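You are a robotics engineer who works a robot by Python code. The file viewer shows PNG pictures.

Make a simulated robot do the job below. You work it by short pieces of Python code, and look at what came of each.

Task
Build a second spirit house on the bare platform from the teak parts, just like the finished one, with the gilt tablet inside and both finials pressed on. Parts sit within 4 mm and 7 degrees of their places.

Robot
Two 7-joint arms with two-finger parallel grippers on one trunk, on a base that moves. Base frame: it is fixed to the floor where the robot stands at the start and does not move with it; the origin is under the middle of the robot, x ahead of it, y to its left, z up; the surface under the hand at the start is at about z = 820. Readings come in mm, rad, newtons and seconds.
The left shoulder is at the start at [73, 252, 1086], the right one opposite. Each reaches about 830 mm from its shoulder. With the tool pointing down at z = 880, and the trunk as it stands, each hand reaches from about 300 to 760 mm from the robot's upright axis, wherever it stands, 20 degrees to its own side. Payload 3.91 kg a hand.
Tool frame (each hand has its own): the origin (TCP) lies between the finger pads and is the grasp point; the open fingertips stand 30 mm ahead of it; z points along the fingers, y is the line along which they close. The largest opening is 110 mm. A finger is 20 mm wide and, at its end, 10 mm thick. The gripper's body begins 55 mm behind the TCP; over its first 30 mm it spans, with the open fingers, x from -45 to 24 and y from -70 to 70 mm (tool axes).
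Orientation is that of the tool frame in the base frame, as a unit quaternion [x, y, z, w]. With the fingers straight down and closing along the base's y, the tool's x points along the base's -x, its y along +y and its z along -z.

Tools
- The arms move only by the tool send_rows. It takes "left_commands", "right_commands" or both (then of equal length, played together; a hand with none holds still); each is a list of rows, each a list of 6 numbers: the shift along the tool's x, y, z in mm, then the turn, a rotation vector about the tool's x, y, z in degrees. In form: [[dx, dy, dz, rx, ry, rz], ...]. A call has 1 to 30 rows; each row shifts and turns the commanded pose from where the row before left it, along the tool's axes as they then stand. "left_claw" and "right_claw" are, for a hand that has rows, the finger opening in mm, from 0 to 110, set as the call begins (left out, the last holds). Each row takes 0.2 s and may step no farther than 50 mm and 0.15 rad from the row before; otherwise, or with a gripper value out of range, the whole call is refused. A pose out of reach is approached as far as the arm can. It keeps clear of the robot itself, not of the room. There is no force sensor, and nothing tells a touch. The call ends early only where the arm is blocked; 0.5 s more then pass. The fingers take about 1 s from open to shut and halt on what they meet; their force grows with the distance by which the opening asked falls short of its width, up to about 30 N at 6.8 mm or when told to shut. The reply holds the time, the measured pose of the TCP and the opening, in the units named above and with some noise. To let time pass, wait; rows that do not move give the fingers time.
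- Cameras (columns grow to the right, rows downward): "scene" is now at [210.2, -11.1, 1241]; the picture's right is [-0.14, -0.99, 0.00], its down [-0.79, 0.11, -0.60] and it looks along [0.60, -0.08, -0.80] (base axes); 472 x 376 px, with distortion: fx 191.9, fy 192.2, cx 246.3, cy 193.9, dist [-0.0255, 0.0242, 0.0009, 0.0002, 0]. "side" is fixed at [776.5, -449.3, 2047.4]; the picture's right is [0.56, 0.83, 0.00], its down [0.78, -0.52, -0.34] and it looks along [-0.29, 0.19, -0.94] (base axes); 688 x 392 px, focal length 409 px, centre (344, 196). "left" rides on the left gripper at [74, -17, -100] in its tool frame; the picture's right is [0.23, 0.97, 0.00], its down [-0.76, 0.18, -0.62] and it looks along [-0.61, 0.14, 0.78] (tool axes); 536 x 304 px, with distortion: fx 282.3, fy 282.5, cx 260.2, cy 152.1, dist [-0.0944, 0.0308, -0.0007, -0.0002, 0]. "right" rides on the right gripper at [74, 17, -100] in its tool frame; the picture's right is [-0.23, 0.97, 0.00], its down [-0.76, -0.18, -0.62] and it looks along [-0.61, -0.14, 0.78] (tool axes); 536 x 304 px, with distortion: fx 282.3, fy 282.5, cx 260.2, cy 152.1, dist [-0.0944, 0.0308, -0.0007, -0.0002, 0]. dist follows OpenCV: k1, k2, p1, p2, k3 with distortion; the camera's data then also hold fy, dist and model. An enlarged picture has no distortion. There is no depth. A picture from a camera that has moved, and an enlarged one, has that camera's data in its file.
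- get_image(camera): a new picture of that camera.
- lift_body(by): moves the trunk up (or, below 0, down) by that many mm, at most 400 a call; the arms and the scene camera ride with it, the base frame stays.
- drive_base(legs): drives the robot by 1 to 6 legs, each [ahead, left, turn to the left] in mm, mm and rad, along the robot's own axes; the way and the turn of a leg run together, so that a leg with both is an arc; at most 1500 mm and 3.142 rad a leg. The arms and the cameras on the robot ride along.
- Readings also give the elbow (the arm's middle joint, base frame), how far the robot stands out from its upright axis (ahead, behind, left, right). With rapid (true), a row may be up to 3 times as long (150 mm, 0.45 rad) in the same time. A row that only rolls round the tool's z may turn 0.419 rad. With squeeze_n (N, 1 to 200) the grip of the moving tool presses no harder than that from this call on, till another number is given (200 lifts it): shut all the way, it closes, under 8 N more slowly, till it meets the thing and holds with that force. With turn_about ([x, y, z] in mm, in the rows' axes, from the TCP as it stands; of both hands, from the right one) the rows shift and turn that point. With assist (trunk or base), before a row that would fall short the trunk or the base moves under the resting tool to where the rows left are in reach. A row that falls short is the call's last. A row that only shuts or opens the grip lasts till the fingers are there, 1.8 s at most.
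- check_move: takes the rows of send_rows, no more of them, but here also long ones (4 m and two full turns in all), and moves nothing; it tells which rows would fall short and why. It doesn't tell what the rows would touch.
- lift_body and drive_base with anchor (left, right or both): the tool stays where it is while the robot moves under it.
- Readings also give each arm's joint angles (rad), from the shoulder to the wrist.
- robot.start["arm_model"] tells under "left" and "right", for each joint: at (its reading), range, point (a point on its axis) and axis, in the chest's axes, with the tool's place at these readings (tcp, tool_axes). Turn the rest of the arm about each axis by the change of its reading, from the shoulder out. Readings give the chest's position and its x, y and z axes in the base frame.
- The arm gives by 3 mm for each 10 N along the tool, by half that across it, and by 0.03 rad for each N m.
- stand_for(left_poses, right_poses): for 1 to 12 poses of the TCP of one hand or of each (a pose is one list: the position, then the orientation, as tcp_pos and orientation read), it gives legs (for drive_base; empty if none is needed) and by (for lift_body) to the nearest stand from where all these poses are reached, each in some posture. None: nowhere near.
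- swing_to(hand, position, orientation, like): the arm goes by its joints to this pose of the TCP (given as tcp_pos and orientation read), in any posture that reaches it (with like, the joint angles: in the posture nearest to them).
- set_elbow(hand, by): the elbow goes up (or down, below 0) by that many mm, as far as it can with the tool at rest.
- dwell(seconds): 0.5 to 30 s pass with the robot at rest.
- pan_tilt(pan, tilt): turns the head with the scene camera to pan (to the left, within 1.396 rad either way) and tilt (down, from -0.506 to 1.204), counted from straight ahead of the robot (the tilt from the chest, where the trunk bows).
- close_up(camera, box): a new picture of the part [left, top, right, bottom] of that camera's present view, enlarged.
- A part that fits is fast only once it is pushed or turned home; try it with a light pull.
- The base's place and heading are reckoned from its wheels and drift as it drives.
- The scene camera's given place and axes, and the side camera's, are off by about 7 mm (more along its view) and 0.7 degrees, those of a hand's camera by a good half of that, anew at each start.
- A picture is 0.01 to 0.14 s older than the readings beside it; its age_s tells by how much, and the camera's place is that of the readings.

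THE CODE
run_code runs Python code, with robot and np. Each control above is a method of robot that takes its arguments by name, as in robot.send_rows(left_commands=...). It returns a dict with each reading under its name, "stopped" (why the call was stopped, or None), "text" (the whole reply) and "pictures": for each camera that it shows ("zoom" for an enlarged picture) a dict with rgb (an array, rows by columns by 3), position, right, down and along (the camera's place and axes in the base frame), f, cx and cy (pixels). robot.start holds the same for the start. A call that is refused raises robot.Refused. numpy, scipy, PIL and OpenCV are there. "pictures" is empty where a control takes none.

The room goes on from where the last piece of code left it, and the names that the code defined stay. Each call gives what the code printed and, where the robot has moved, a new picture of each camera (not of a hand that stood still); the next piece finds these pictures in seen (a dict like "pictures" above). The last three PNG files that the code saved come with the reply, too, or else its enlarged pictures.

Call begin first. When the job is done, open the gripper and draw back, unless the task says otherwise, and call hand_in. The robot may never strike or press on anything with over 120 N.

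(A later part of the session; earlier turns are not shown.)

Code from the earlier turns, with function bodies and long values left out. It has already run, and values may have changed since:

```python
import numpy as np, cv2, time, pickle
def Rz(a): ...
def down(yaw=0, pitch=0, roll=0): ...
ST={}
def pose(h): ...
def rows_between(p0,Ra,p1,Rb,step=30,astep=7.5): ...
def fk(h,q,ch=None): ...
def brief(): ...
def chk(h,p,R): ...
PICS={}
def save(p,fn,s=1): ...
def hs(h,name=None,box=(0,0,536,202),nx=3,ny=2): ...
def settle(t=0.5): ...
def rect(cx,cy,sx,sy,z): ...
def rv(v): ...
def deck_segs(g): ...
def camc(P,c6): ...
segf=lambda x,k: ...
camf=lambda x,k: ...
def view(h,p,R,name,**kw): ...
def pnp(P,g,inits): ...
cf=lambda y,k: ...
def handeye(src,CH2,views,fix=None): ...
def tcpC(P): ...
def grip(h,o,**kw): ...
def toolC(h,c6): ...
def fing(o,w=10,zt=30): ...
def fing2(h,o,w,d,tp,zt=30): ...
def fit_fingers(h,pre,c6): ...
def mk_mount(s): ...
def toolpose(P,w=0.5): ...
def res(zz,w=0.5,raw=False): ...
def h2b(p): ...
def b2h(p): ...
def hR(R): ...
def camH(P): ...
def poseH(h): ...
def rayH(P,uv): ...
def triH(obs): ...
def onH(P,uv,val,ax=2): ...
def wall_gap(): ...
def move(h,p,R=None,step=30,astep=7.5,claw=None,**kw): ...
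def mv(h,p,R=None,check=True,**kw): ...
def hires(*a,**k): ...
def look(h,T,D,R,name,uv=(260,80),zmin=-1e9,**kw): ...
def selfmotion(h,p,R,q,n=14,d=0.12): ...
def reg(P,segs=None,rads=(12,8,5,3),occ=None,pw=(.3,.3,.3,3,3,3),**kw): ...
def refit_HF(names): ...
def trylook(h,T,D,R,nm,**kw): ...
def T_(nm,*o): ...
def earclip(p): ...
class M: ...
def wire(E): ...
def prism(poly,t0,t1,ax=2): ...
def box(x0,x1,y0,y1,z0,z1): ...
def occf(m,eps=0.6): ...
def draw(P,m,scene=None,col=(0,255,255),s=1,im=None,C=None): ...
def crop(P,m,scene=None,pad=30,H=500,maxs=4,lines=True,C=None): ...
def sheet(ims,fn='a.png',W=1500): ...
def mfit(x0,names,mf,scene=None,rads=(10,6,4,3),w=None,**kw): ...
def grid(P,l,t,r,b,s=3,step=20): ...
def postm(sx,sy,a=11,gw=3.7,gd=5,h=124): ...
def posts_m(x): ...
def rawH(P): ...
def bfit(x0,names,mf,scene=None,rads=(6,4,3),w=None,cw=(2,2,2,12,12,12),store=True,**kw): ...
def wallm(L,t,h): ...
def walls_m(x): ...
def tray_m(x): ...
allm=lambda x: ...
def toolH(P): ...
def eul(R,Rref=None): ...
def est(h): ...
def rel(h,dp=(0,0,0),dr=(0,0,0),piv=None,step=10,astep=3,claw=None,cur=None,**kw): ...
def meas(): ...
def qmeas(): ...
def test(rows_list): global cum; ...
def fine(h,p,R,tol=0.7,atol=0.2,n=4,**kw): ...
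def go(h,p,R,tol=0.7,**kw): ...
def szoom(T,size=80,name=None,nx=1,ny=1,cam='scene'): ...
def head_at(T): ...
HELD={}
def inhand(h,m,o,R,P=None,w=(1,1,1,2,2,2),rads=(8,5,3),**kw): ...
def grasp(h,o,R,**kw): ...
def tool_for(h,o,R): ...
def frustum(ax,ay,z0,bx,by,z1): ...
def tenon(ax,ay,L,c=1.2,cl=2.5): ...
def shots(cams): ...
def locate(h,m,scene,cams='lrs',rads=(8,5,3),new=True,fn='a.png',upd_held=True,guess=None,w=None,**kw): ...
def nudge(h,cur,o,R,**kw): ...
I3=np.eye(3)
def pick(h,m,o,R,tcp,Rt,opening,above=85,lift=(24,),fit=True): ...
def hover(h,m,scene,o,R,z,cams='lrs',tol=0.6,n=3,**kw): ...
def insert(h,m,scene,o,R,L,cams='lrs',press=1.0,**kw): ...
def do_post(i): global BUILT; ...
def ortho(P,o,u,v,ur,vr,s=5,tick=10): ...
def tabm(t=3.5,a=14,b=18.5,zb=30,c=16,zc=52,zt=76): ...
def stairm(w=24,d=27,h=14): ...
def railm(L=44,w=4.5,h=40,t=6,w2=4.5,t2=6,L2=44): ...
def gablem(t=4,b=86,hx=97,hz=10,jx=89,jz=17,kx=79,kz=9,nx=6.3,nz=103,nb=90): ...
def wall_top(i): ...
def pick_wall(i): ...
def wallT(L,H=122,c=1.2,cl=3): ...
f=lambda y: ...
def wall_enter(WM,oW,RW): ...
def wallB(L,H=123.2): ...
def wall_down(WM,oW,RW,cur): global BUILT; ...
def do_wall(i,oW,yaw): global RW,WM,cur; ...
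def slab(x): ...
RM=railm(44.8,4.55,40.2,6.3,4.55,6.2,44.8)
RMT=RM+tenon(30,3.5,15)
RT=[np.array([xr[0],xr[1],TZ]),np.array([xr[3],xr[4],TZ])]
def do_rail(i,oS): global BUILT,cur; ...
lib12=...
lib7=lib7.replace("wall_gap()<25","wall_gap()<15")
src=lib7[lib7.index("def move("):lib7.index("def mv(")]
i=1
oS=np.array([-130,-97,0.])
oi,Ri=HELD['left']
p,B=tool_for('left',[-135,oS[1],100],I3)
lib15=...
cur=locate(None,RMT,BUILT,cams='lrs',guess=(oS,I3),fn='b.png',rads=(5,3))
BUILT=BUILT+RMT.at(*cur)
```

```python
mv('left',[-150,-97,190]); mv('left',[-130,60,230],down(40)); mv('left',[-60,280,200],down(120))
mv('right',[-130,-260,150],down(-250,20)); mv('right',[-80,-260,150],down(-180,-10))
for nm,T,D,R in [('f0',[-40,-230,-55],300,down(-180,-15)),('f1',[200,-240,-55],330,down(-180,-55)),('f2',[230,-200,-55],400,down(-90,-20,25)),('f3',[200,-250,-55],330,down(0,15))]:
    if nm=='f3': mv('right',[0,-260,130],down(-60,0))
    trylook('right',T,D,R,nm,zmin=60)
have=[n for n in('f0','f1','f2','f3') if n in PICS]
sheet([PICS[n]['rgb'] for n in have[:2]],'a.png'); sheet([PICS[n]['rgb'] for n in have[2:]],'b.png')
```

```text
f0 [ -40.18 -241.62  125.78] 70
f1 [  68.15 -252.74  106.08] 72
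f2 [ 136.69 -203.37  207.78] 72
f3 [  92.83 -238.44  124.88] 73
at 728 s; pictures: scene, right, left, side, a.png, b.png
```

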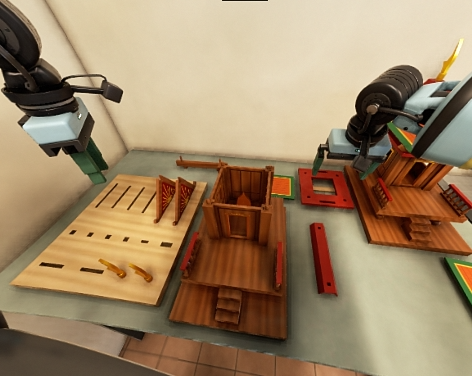

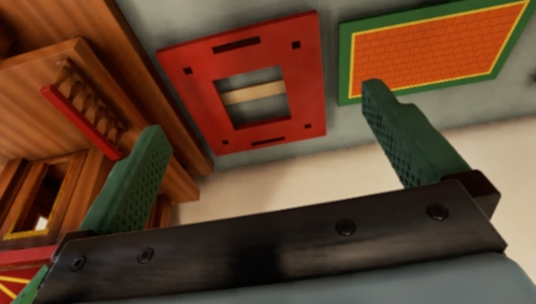

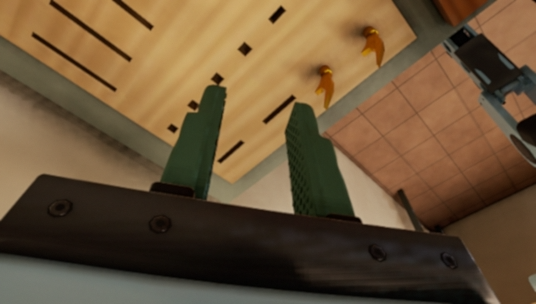

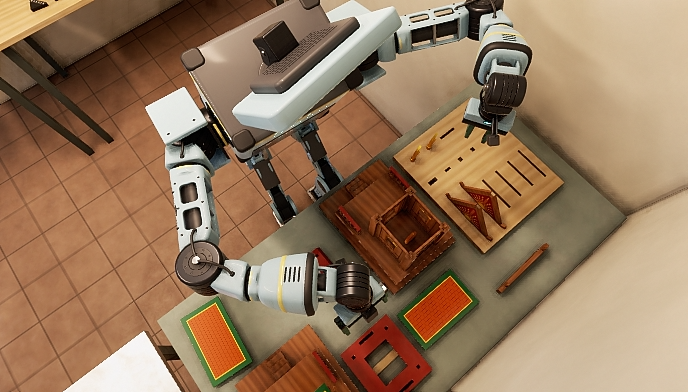

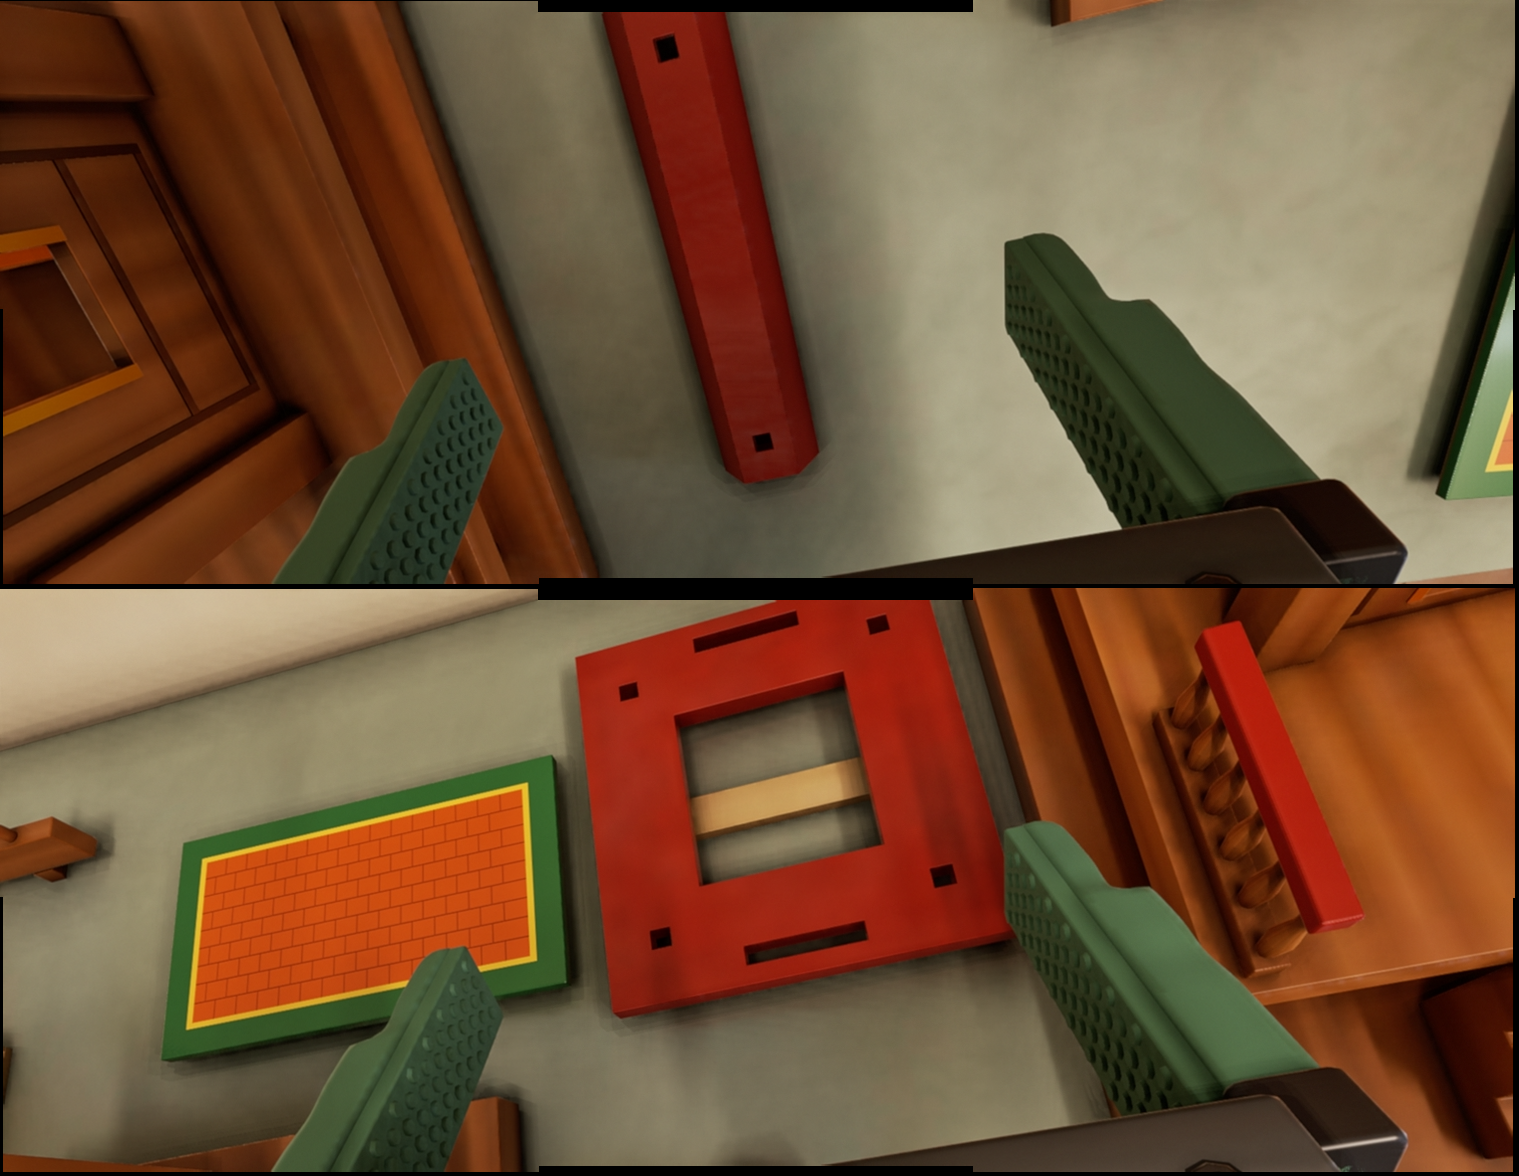

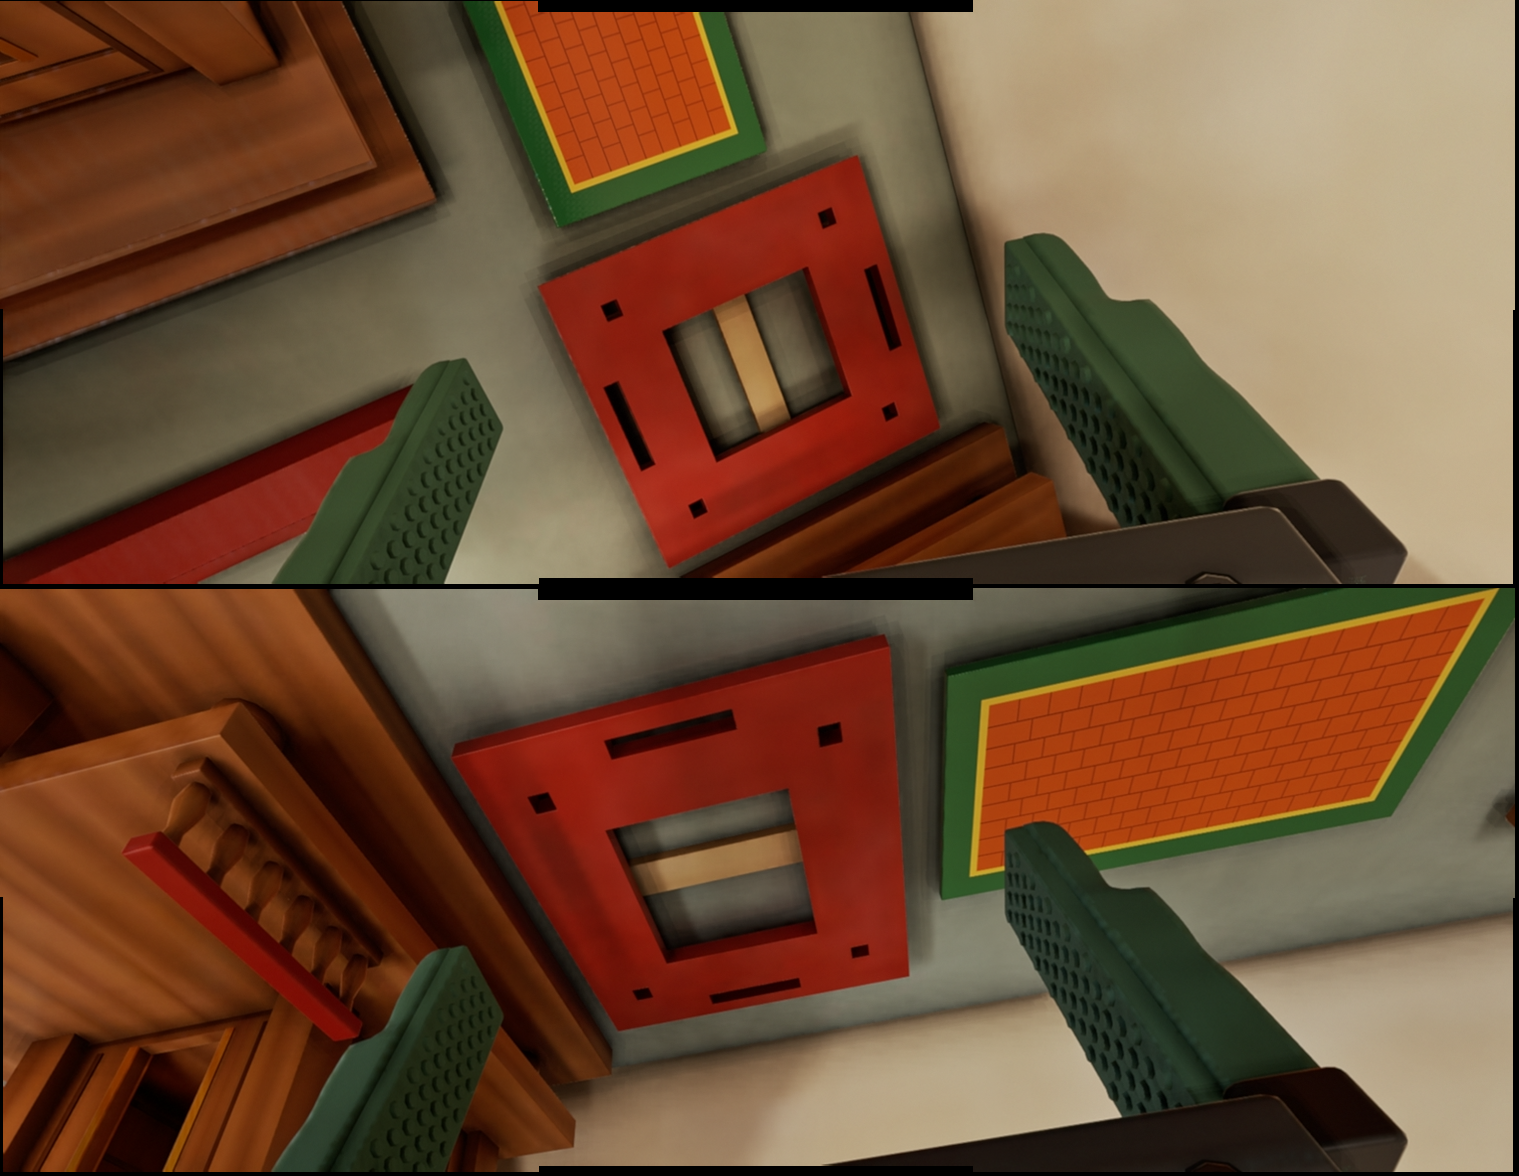

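```python
for n in('f0','f2'): print(reg(PICS[n],BUILT.E,rads=(6,4,3),occ=occf(BUILT),pw=(1,1,1,8,8,8)))
T_('hole FL','f1',(660,350),'f2',(612,309),'f3',(830,146)); T_('hole FR','f1',(943,287),'f2',(698,508),'f3',(542,214))
T_('hole BL','f1',(628,103),'f2',(827,217),'f3',(860,363)); T_('hole BR','f1',(878,37),'f2',(890,411),'f3',(642,406))
T_('corner FL','f1',(616,425),'f2',(538,287),'f3',(890,57)); T_('corner BL','f1',(576,70),'f2',(857,156),'f3',(909,387))
T_('inner FL','f1',(702,297),'f2',(663,331),'f3',(788,201)); T_('inner BR','f1',(843,85),'f2',(851,395),'f3',(668,373))
T_('slot F left-front','f1',(747,377),'f2',(604,388),'f3',(733,121))
T_('batten','f1',(693,210),'f3',(803,274))
T_('roof FR','f1',(566,396),'f2',(558,226),'f3',(947,85)); T_('roof BR','f1',(553,168),'f2',(765,149),'f3',(941,311)); T_('roof BL','f1',(184,255),'f3',(1390,227))
T_('fin deck FL','f1',(1262,404),'f3',(221,148)); T_('fin rail front','f1',(1312,333),'f3',(133,249))
T_('fin deck BL','f2',(1051,480),'f3',(575,533))
save(PICS['t0']['rgb'][::8,::8],'a.png')
```

```text
(array([-0.82,  0.65, -0.61, -0.04, -0.03,  0.05]), [(179, 0.44, 0.77)])
(array([ 0.04, -3.58, -3.39,  0.84,  0.22,  0.03]), [(115, 0.29, 0.73)])
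hole FL [ 160.45 -202.58  -56.12] [0.42 1.83 1.43]
hole FR [ 160.93 -322.37  -56.44] [1.39 2.92 1.61]
hole BL [ 287.74 -202.22  -53.34] [1.13 2.5  1.41]
hole BR [ 287.73 -320.9   -53.27] [1.56 3.62 2.08]
corner FL [ 131.4  -178.59  -57.09] [1.06 1.58 0.84]
corner BL [ 315.3  -178.16  -53.4 ] [1.1  2.06 0.96]
inner FL [ 180.74 -223.28  -56.01] [1.14 2.05 1.02]
inner BR [ 268.61 -301.18  -55.36] [1.65 2.86 1.22]
slot F left-front [ 140.27 -237.6   -55.7 ] [0.68 1.51 0.94]
batten [ 232.75 -224.05  -67.67] [0.24 0.24]
roof FR [ 153.01 -155.17  -66.11] [0.15 1.36 1.5 ]
roof BR [ 270.59 -158.19  -62.84] [1.19 2.86 1.7 ]
roof BL [274.55  47.96 -61.78] [0.14 0.14]
fin deck FL [  85.27 -400.05  -20.63] [3.87 3.87]
fin rail front [  81.31 -387.48   42.71] [3.13 3.13]
fin deck BL [ 356.07 -388.21  -21.19] [1.18 1.18]
at 728 s; pictures: a.png
```

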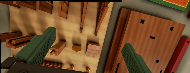

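```python
PICS['f2'].pop('CH',None)
def framem(ax=94,ay=84,t=12,ix=45,iy=40,hs_=9.5,sx=80,sl=50.6,sw=8.6,hx=65,hy=60):
    m=wire(rect(0,0,2*ix,2*iy,t))+M(box(-ix,ix,-iy,iy,0,t).E[[0,1,2,3,8,9,10,11]],lambda:np.zeros((0,3,3)))+wire(box(-ax,ax,-ay,ay,0,t).E)
    for b in[(-ax,-ix,-ay,ay),(ix,ax,-ay,ay),(-ix,ix,-ay,-iy),(-ix,ix,iy,ay)]: m=m+box(*b,0,t).ghost()
    for i in(-1,1):
        m=m+wire(rect(i*sx,0,sw,sl,t))
        for j in(-1,1): m=m+wire(rect(i*hx,j*hy,hs_,hs_,t))
    return m
f=lambda x:framem(*x[4:]).at(x[:3],Rz(x[3]))
xf,info,sd=mfit([225,-262,-68,0,94,84,12,45,40,9.5,80,50.6,8.6],['f1','f2','f3'],f,rads=(14,10,6)); print(xf,info)
xf,info,cc,sd=bfit(xf,['f1','f2','f3'],f,rads=(6,4,3)); print(xf,info,cc)
fr=lambda x:box(-x[4],x[4],-x[5],x[5],0,x[6]).at(x[:3],Rz(x[3]))
xr1,info,sd=mfit([213,-55,-72,0,60,102,8],['f1','f2','f3'],fr,rads=(14,10,6,3),usegreen=False); print(xr1,info)
sheet([crop(n,f(xf)+fr(xr1),H=760,pad=30) for n in('f1','f2','f3')])
```

```text
[ 226.35 -263.44  -65.41    0.29   94.12   85.05    9.24   45.05   40.36    8.81   81.16   50.46    8.45] [(411, 0.54, 0.79), (391, 0.34, 0.86), (388, 0.37, 0.82)]
[ 226.03 -263.25  -64.98    0.28   93.99   84.99    9.28   44.98   40.03    8.87   81.05   50.64    8.47] [(410, 0.12, 0.93), (390, 0.17, 0.98), (386, 0.16, 0.99)] [[ 0.17 -0.29 -0.17  0.01 -0.02 -0.  ]
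 [-0.45  0.    0.67  0.03  0.02 -0.02]
 [-0.01  0.32  0.03  0.03  0.01  0.07]]
[215.08 -52.8  -63.71  -1.03  60.03 104.68   0.  ] [(232, 0.11, 0.97), (108, 0.19, 0.96), (192, 0.21, 0.99)]
at 728 s; pictures: a.png
```

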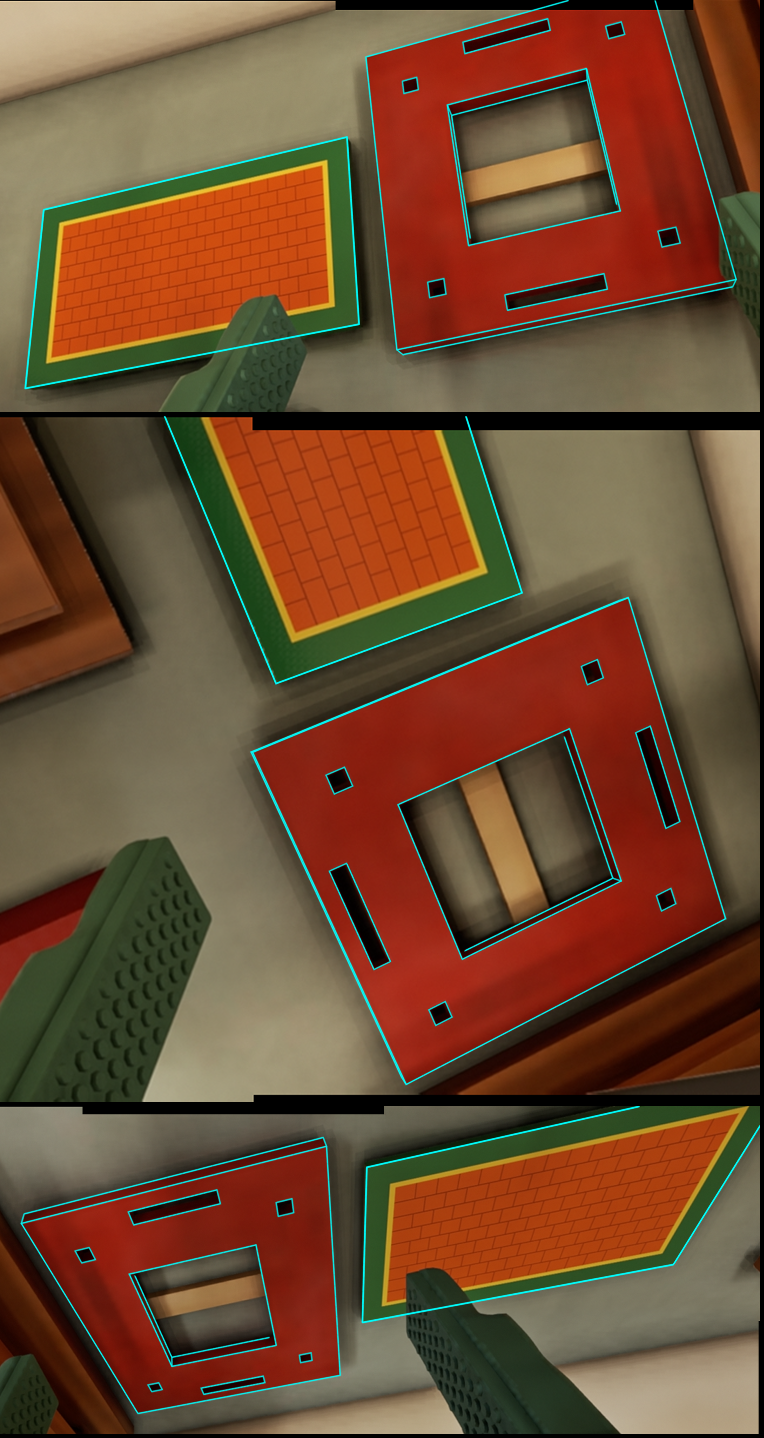

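```python
head_at([200,-500,150]); 
mv('right',[-50,-290,150],down(-10,10)); mv('right',[-130,-480,130],down(-20,10))
settle(); P=hs('right','q0')
Z=szoom([250,-500,170],150,nx=2,ny=3,name='fh1'); 
sheet([P['rgb']],'a.png'); save(Z,'b.png'); brief()
```

```text
left [ 532.3  132.2 1097.2] z [-0.  0. -1.] y [-0.81 -0.58  0.  ] open 34.2 q [ 2.3   1.25 -1.51  1.96 -1.35  1.85 -0.2 ] elb [294.9, 307.9, 1195.7]
right [ 533.  -632.  1027.5] z [ 0.17 -0.04 -0.98] y [ 0.24  0.97 -0.  ] open 110.0 q [ 2.2   1.36 -1.59  2.14 -1.59  1.61 -2.12] elb [266.9, -820.2, 1173.6]
base [110.1, -250.3, -0.002] chest [149.5, -248.8, 1165.1] [0.907, -0.0004, -0.4211] trunk [-414.0, 100.0]
at 734 s; pictures: scene, right, side, a.png, b.png
```

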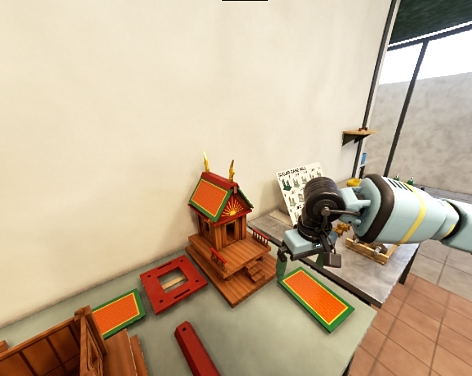

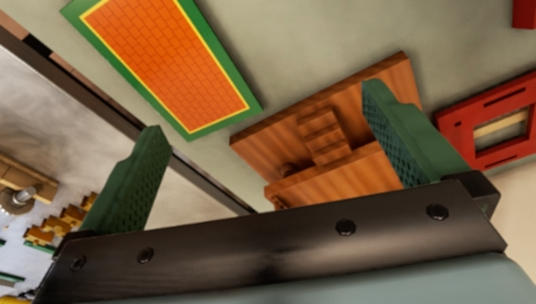

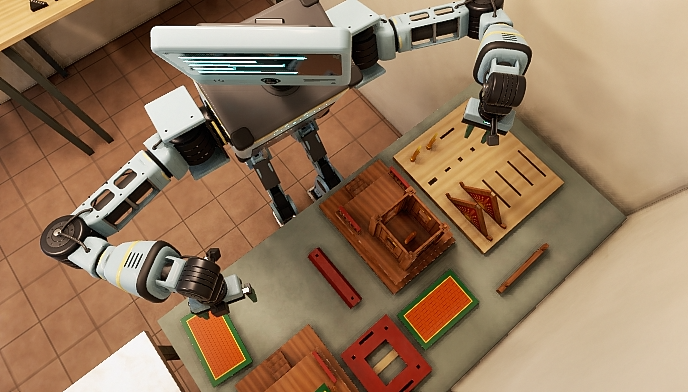

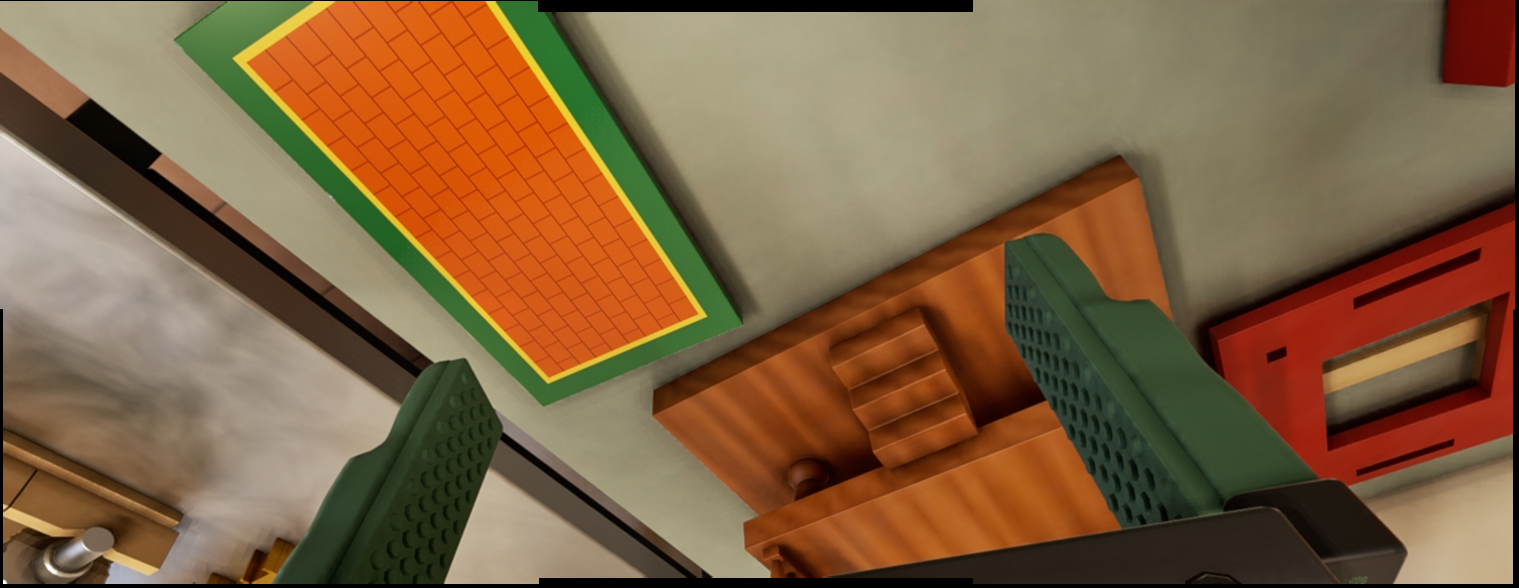

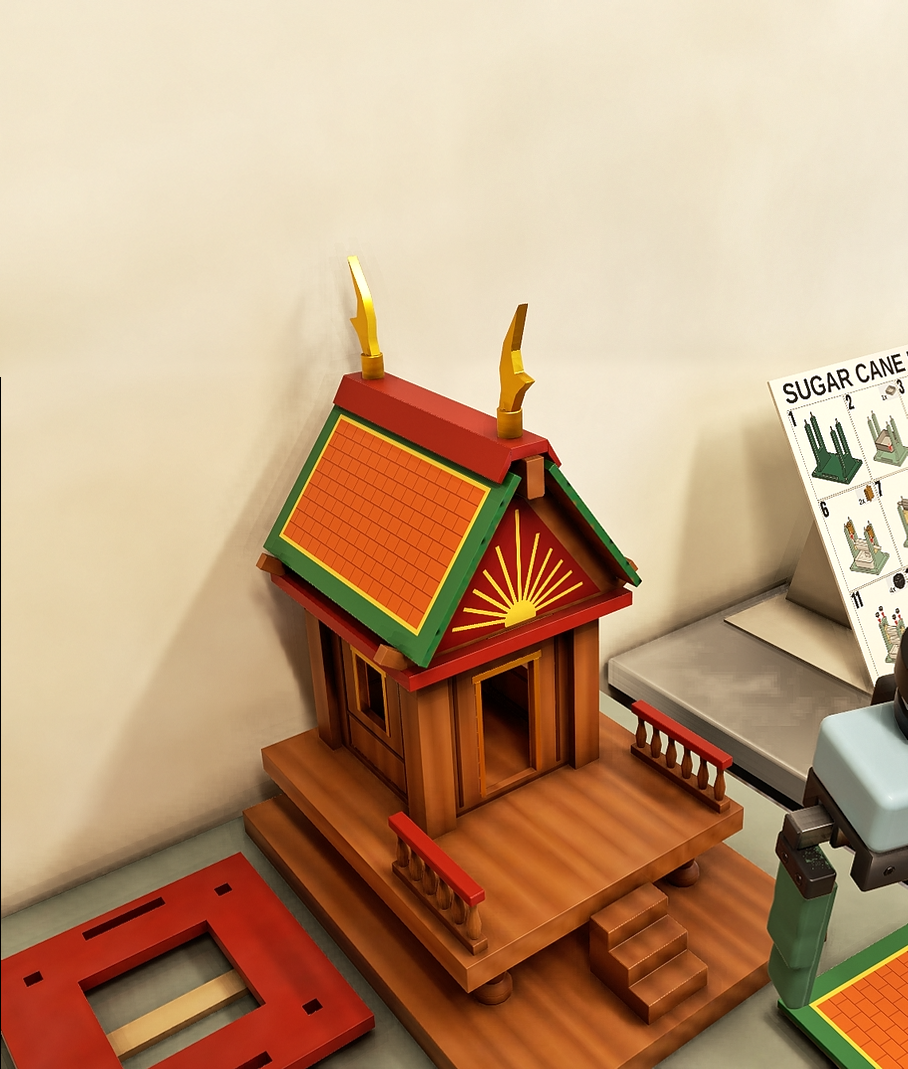

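```python
print(onH('q0',(545,404),-63.7),onH('q0',(742,324),-63.7),onH('q0',(175,39),-63.7))
print('fin slab',onH('q0',(1139,178),-56),onH('q0',(653,413),-56))
mv('right',[-230,-620,90],down(0,25))
for pp,R in [([-330,-620,-60],down(0,48)),([-330,-660,-60],down(10,48))]:
    t=chk('right',h2b(pp),hR(R)); print(t)
    if 'every' in t:
        mv('right',[pp[0],pp[1],20],R); mv('right',pp,R,step=15); break
settle(); P=hs('right','q1'); Z=szoom([-200,-600,-68],260,nx=2,ny=1,cam='right',name='q1z')
sheet([P['rgb'],cv2.resize(Z['rgb'],None,fx=1.4,fy=1.4,interpolation=2)],'a.png'); print(camH(P)[0])
```

```text
[ -21.54 -660.59  -63.7 ] [  -8.03 -543.66  -63.7 ] [-228.59 -638.52  -63.7 ]
fin slab [  14.03 -364.41  -56.  ] [  11.1  -612.47  -56.  ]
Traceback (most recent call last):
  File "code83", line 4, in <module>
    mv('right',[-230,-620,90],down(0,25))
    ~~^^^^^^^^^^^^^^^^^^^^^^^^^^^^^^^^^^^
RuntimeError: right hand would fall short: row 2 (row 2: joint 7 at its end (1 is at the shoulder); short by 4.0 mm and 0.017 rad; another posture of the arm reaches the last pose; with assist the robot looks for a place from which the rows are in reach)
at 734 s; pictures: scene, side
```

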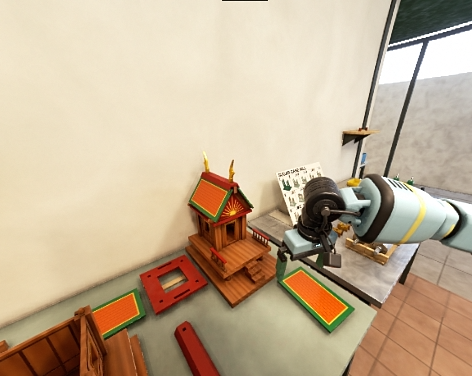

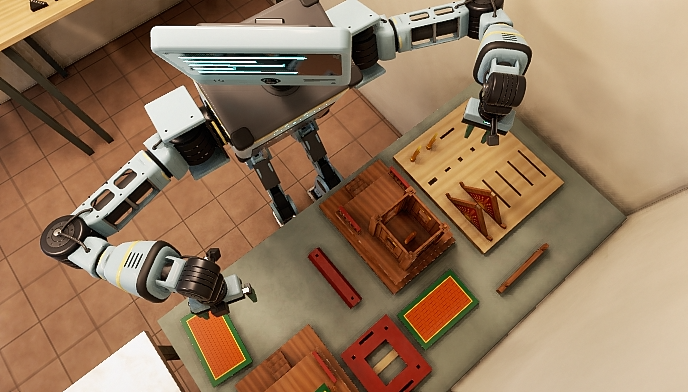

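```python
def chkpath(h,W):
    a,B=pose(h); rows=[]
    for p,R in W:
        rows+=rows_between(a,B,h2b(p),hR(R),step=200,astep=40); a,B=h2b(p),hR(R)
    return robot.check_move(**{h+'_commands':rows})['text']
good=None
for y_,yw,pt in[(-560,-25,45),(-580,-20,45),(-600,-15,45),(-600,-25,45),(-620,-25,45),(-640,-20,45)]:
    W=[([-230,y_,90],down(yw-10,20)),([-330,y_,10],down(yw,pt-10)),([-330,y_,-72],down(yw,pt))]
    t=chkpath('right',W); print(y_,yw,t[:160])
    if 'every' in t: good=W; break
if good:
    for p,R in good: mv('right',p,R,step=20)
    settle(); P=hs('right','q1'); Z=szoom([-200,-590,-68],260,nx=2,ny=1,cam='right',name='q1z')
    sheet([P['rgb'],cv2.resize(Z['rgb'],None,fx=1.4,fy=1.4,interpolation=2)],'a.png'); print(camH(P)[0])
```

```text
-560 -25 right hand would fall short: row 2, 3 (row 2: joint 4 at its end (1 is at the shoulder); short by 89.0 mm and 0.209 rad; another posture of the arm reaches the 
-580 -20 right hand would fall short: row 2 (row 2: joint 4 at its end (1 is at the shoulder); short by 43.0 mm and 0.105 rad; another posture of the arm reaches the las
-600 -15 every row is in reach
[-451.22 -549.53  -55.36]
at 740 s; pictures: scene, right, side, a.png
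```

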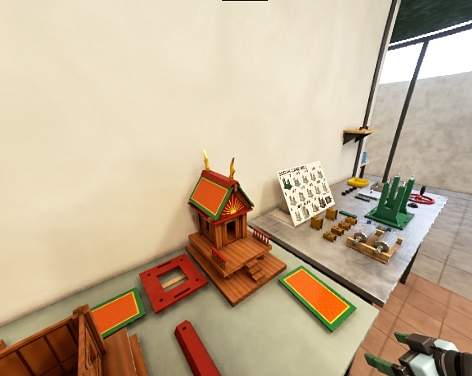

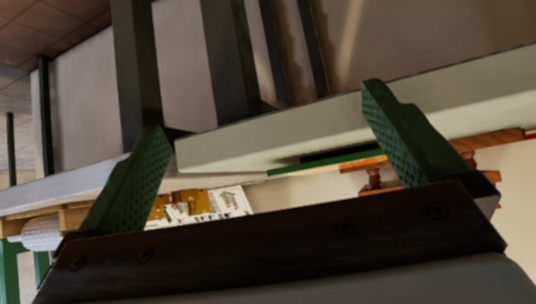

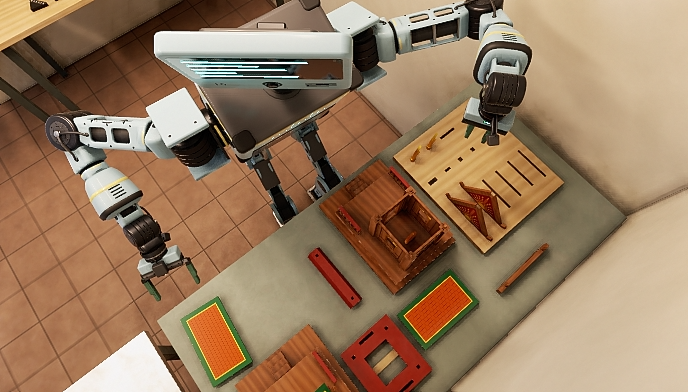

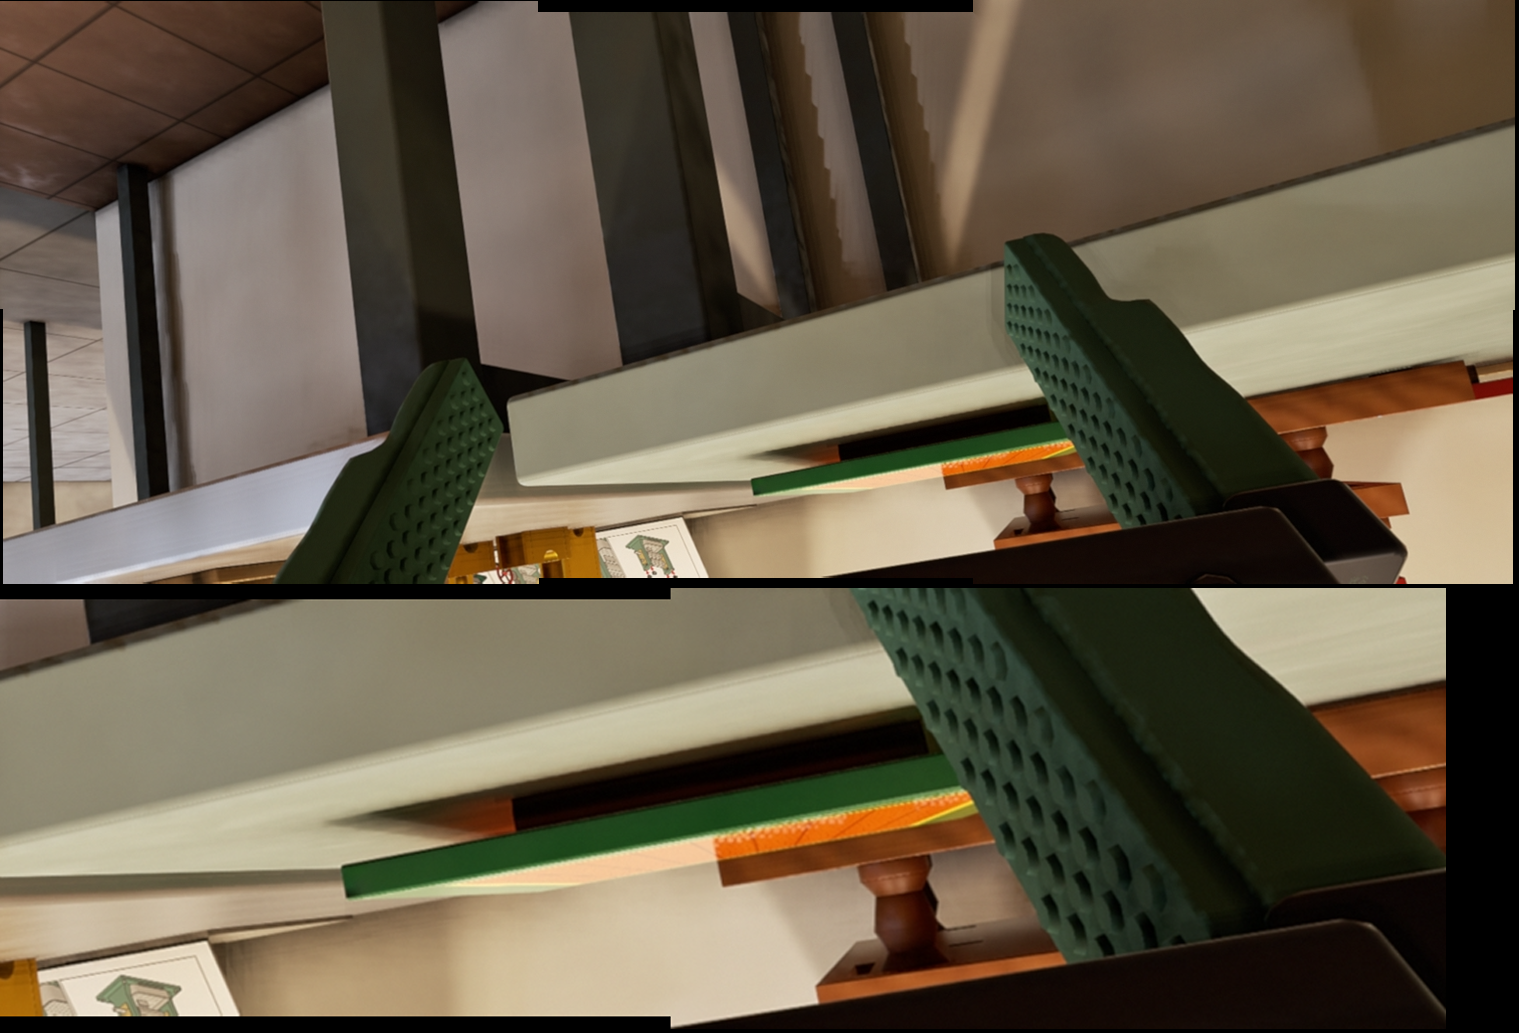

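```python
mv('right',[-330,-600,10],down(-15,35)); mv('right',[-230,-600,110],down(-25,20)); mv('right',[-80,-520,150],down(-15,40))
for nm,pp,R in[('h0',[10,-490,160],down(-8,72)),('h1',[30,-380,170],down(-35,70))]:
    t=chk('right',h2b(pp),hR(R)); print(t[:200])
    if 'every' in t:
        mv('right',pp,R); settle(); hs('right',nm)
sheet([PICS[n]['rgb'][::-1,::-1] for n in('h0','h1') if n in PICS])
```

```text
every row is in reach
right hand would fall short: row 1, 2 (row 1: joint 5 at its end (1 is at the shoulder); short by 38.0 mm and 0.157 rad; another posture of the arm reaches the last pose; with assist the robot looks f
at 746 s; pictures: scene, right, side, a.png
```

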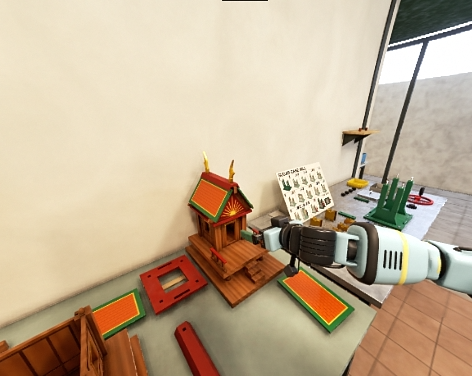

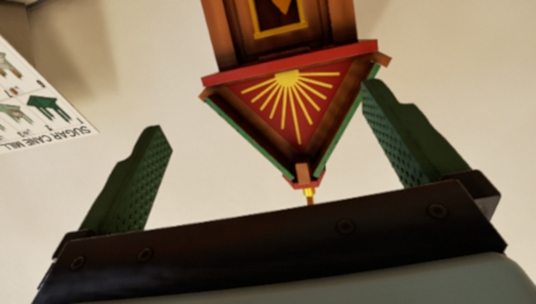

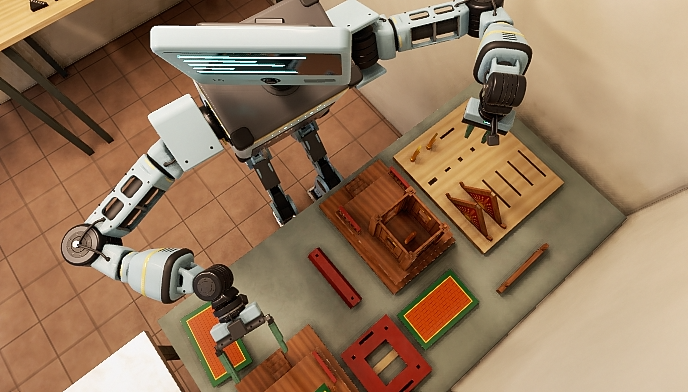

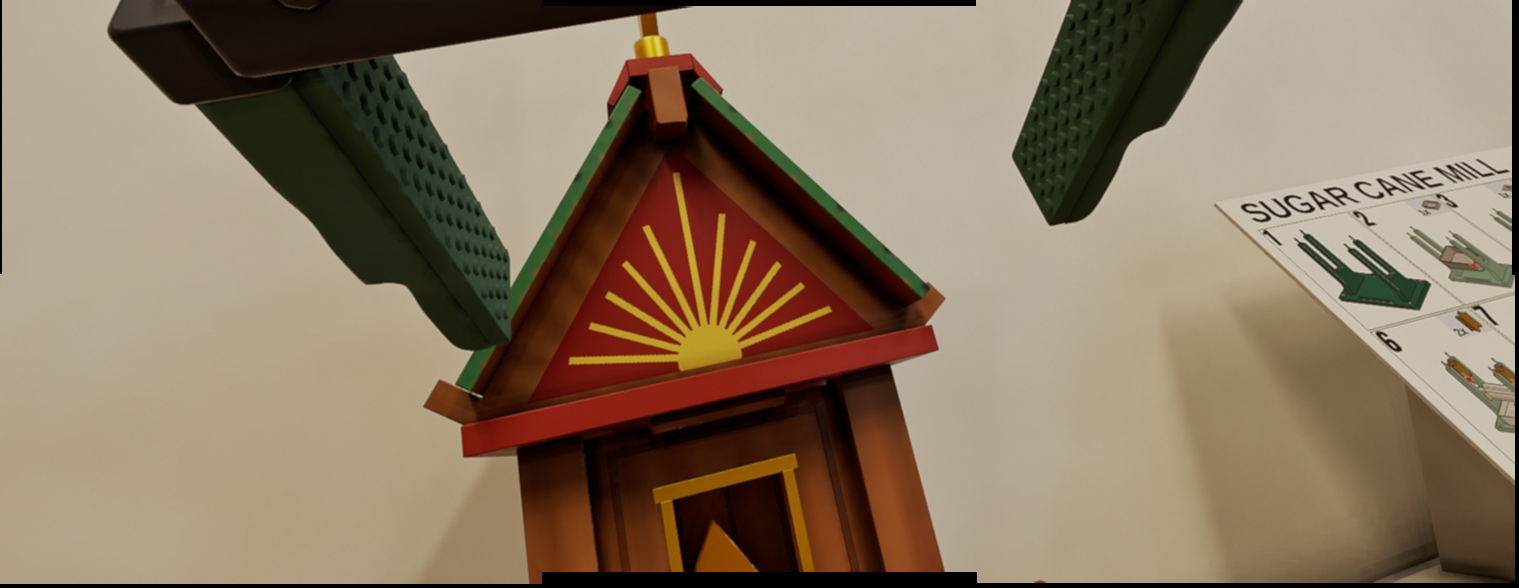

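```python
def bright(im,g=0.55): return (255*(im/255.)**g).astype(np.uint8)
Z=hires('right',(200,40,390,200),2,3,'h0z')
save(bright(Z['rgb'][::-1,::-1]),'a.png'); print(Z['rgb'].shape)
```

```text
(866, 1037, 3)
at 746 s; pictures: a.png
```

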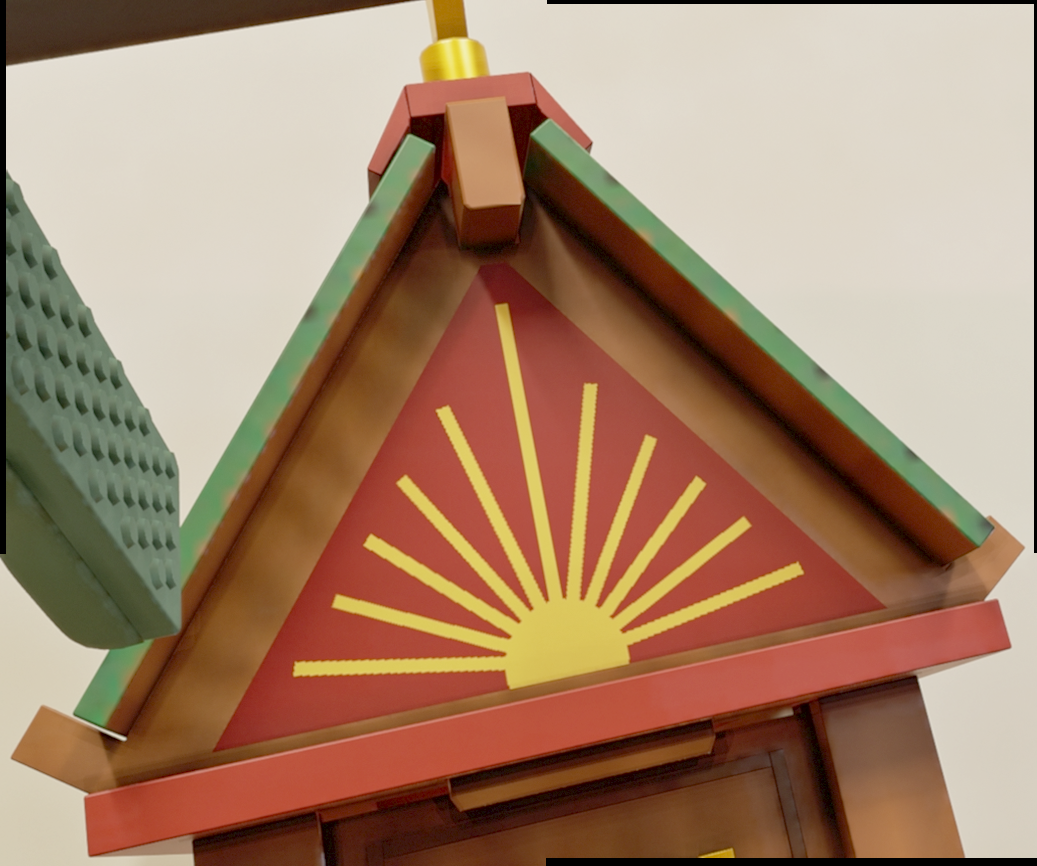

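```python
mv('right',[-80,-520,150],down(-15,40)); mv('right',[-130,-480,150],down(-60,0)); mv('right',[-150,-450,150],down(-150,0)); mv('right',[-170,-430,120],down(-220,15))
for nm,pp,R in[('c0',[-200,-420,60],down(-235,40)),('c1',[-80,-380,90],down(-205,35))]:
    t=chk('right',h2b(pp),hR(R)); print(t[:200])
    if 'every' in t:
        mv('right',pp,R); settle(); hs('right',nm)
sheet([bright(PICS[n]['rgb'],0.7) for n in('c0','c1') if n in PICS])
```

```text
every row is in reach
every row is in reach
at 759 s; pictures: scene, right, side, a.png
```

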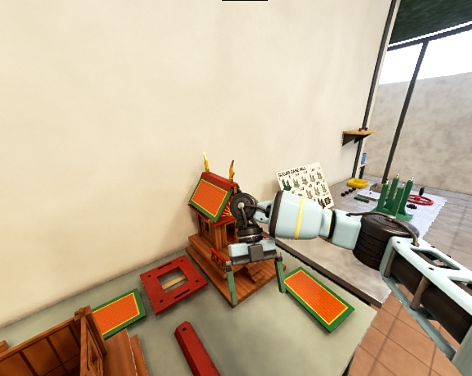

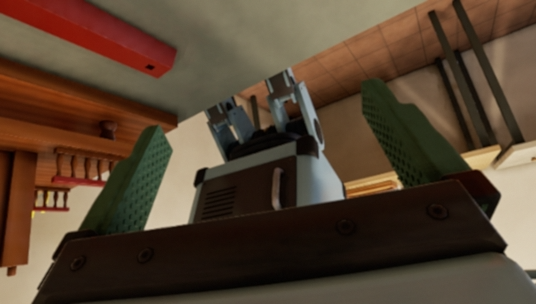

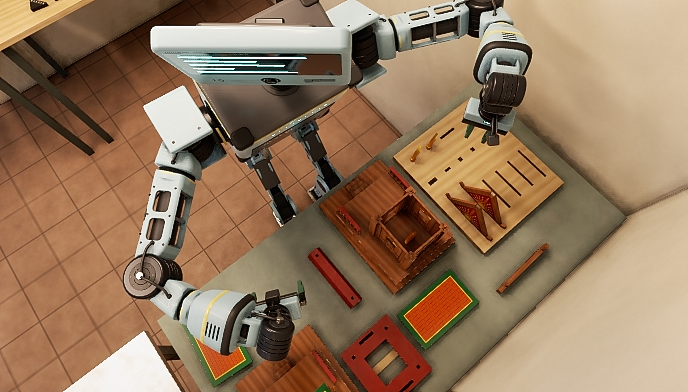

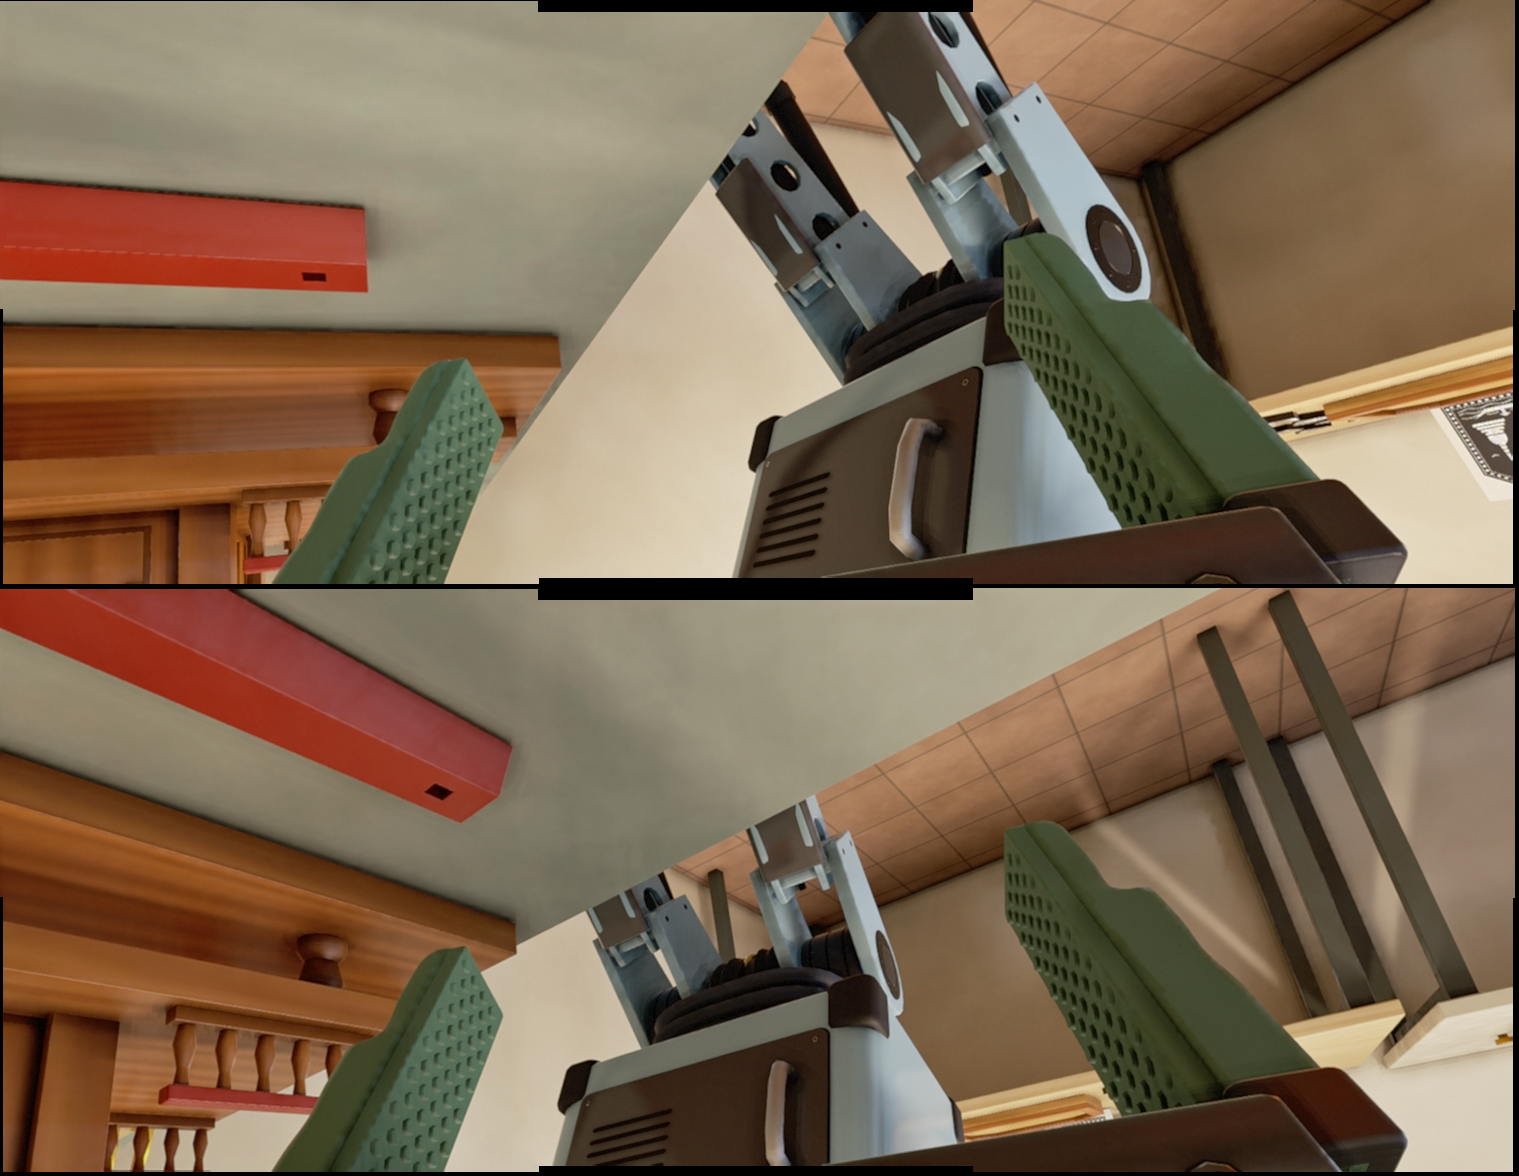

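```python
T_('screw L','c0',(767,463),'c1',(587,515)); T_('screw R','c0',(965,382),'c1',(815,451))
T_('vent top-left','c0',(757,566),'c1',(590,567)); T_('handle','c0',(892,490),'c1',(768,530)); T_('bumper L','c0',(750,465),'c1',(560,515))
T_('thigh','c0',(925,183),'c1',(770,290)); T_('thighL','c0',(785,293),'c1',(612,362))
save(PICS['t0']['rgb'][::8,::8],'a.png')
```

```text
screw L [-476.01   62.64  -27.39] [0.88 0.88]
screw R [-498.19 -179.77  -26.78] [0.57 0.57]
vent top-left [-399.99  -20.61   54.25] [14.49 14.49]
handle [-435.41 -162.31   38.6 ] [1.04 1.04]
bumper L [-478.91  102.79  -35.52] [0.44 0.44]
thigh [-543.47 -139.38 -206.86] [1.27 1.27]
thighL [-522.21   53.77 -197.37] [0.74 0.74]
at 759 s; pictures: a.png
```

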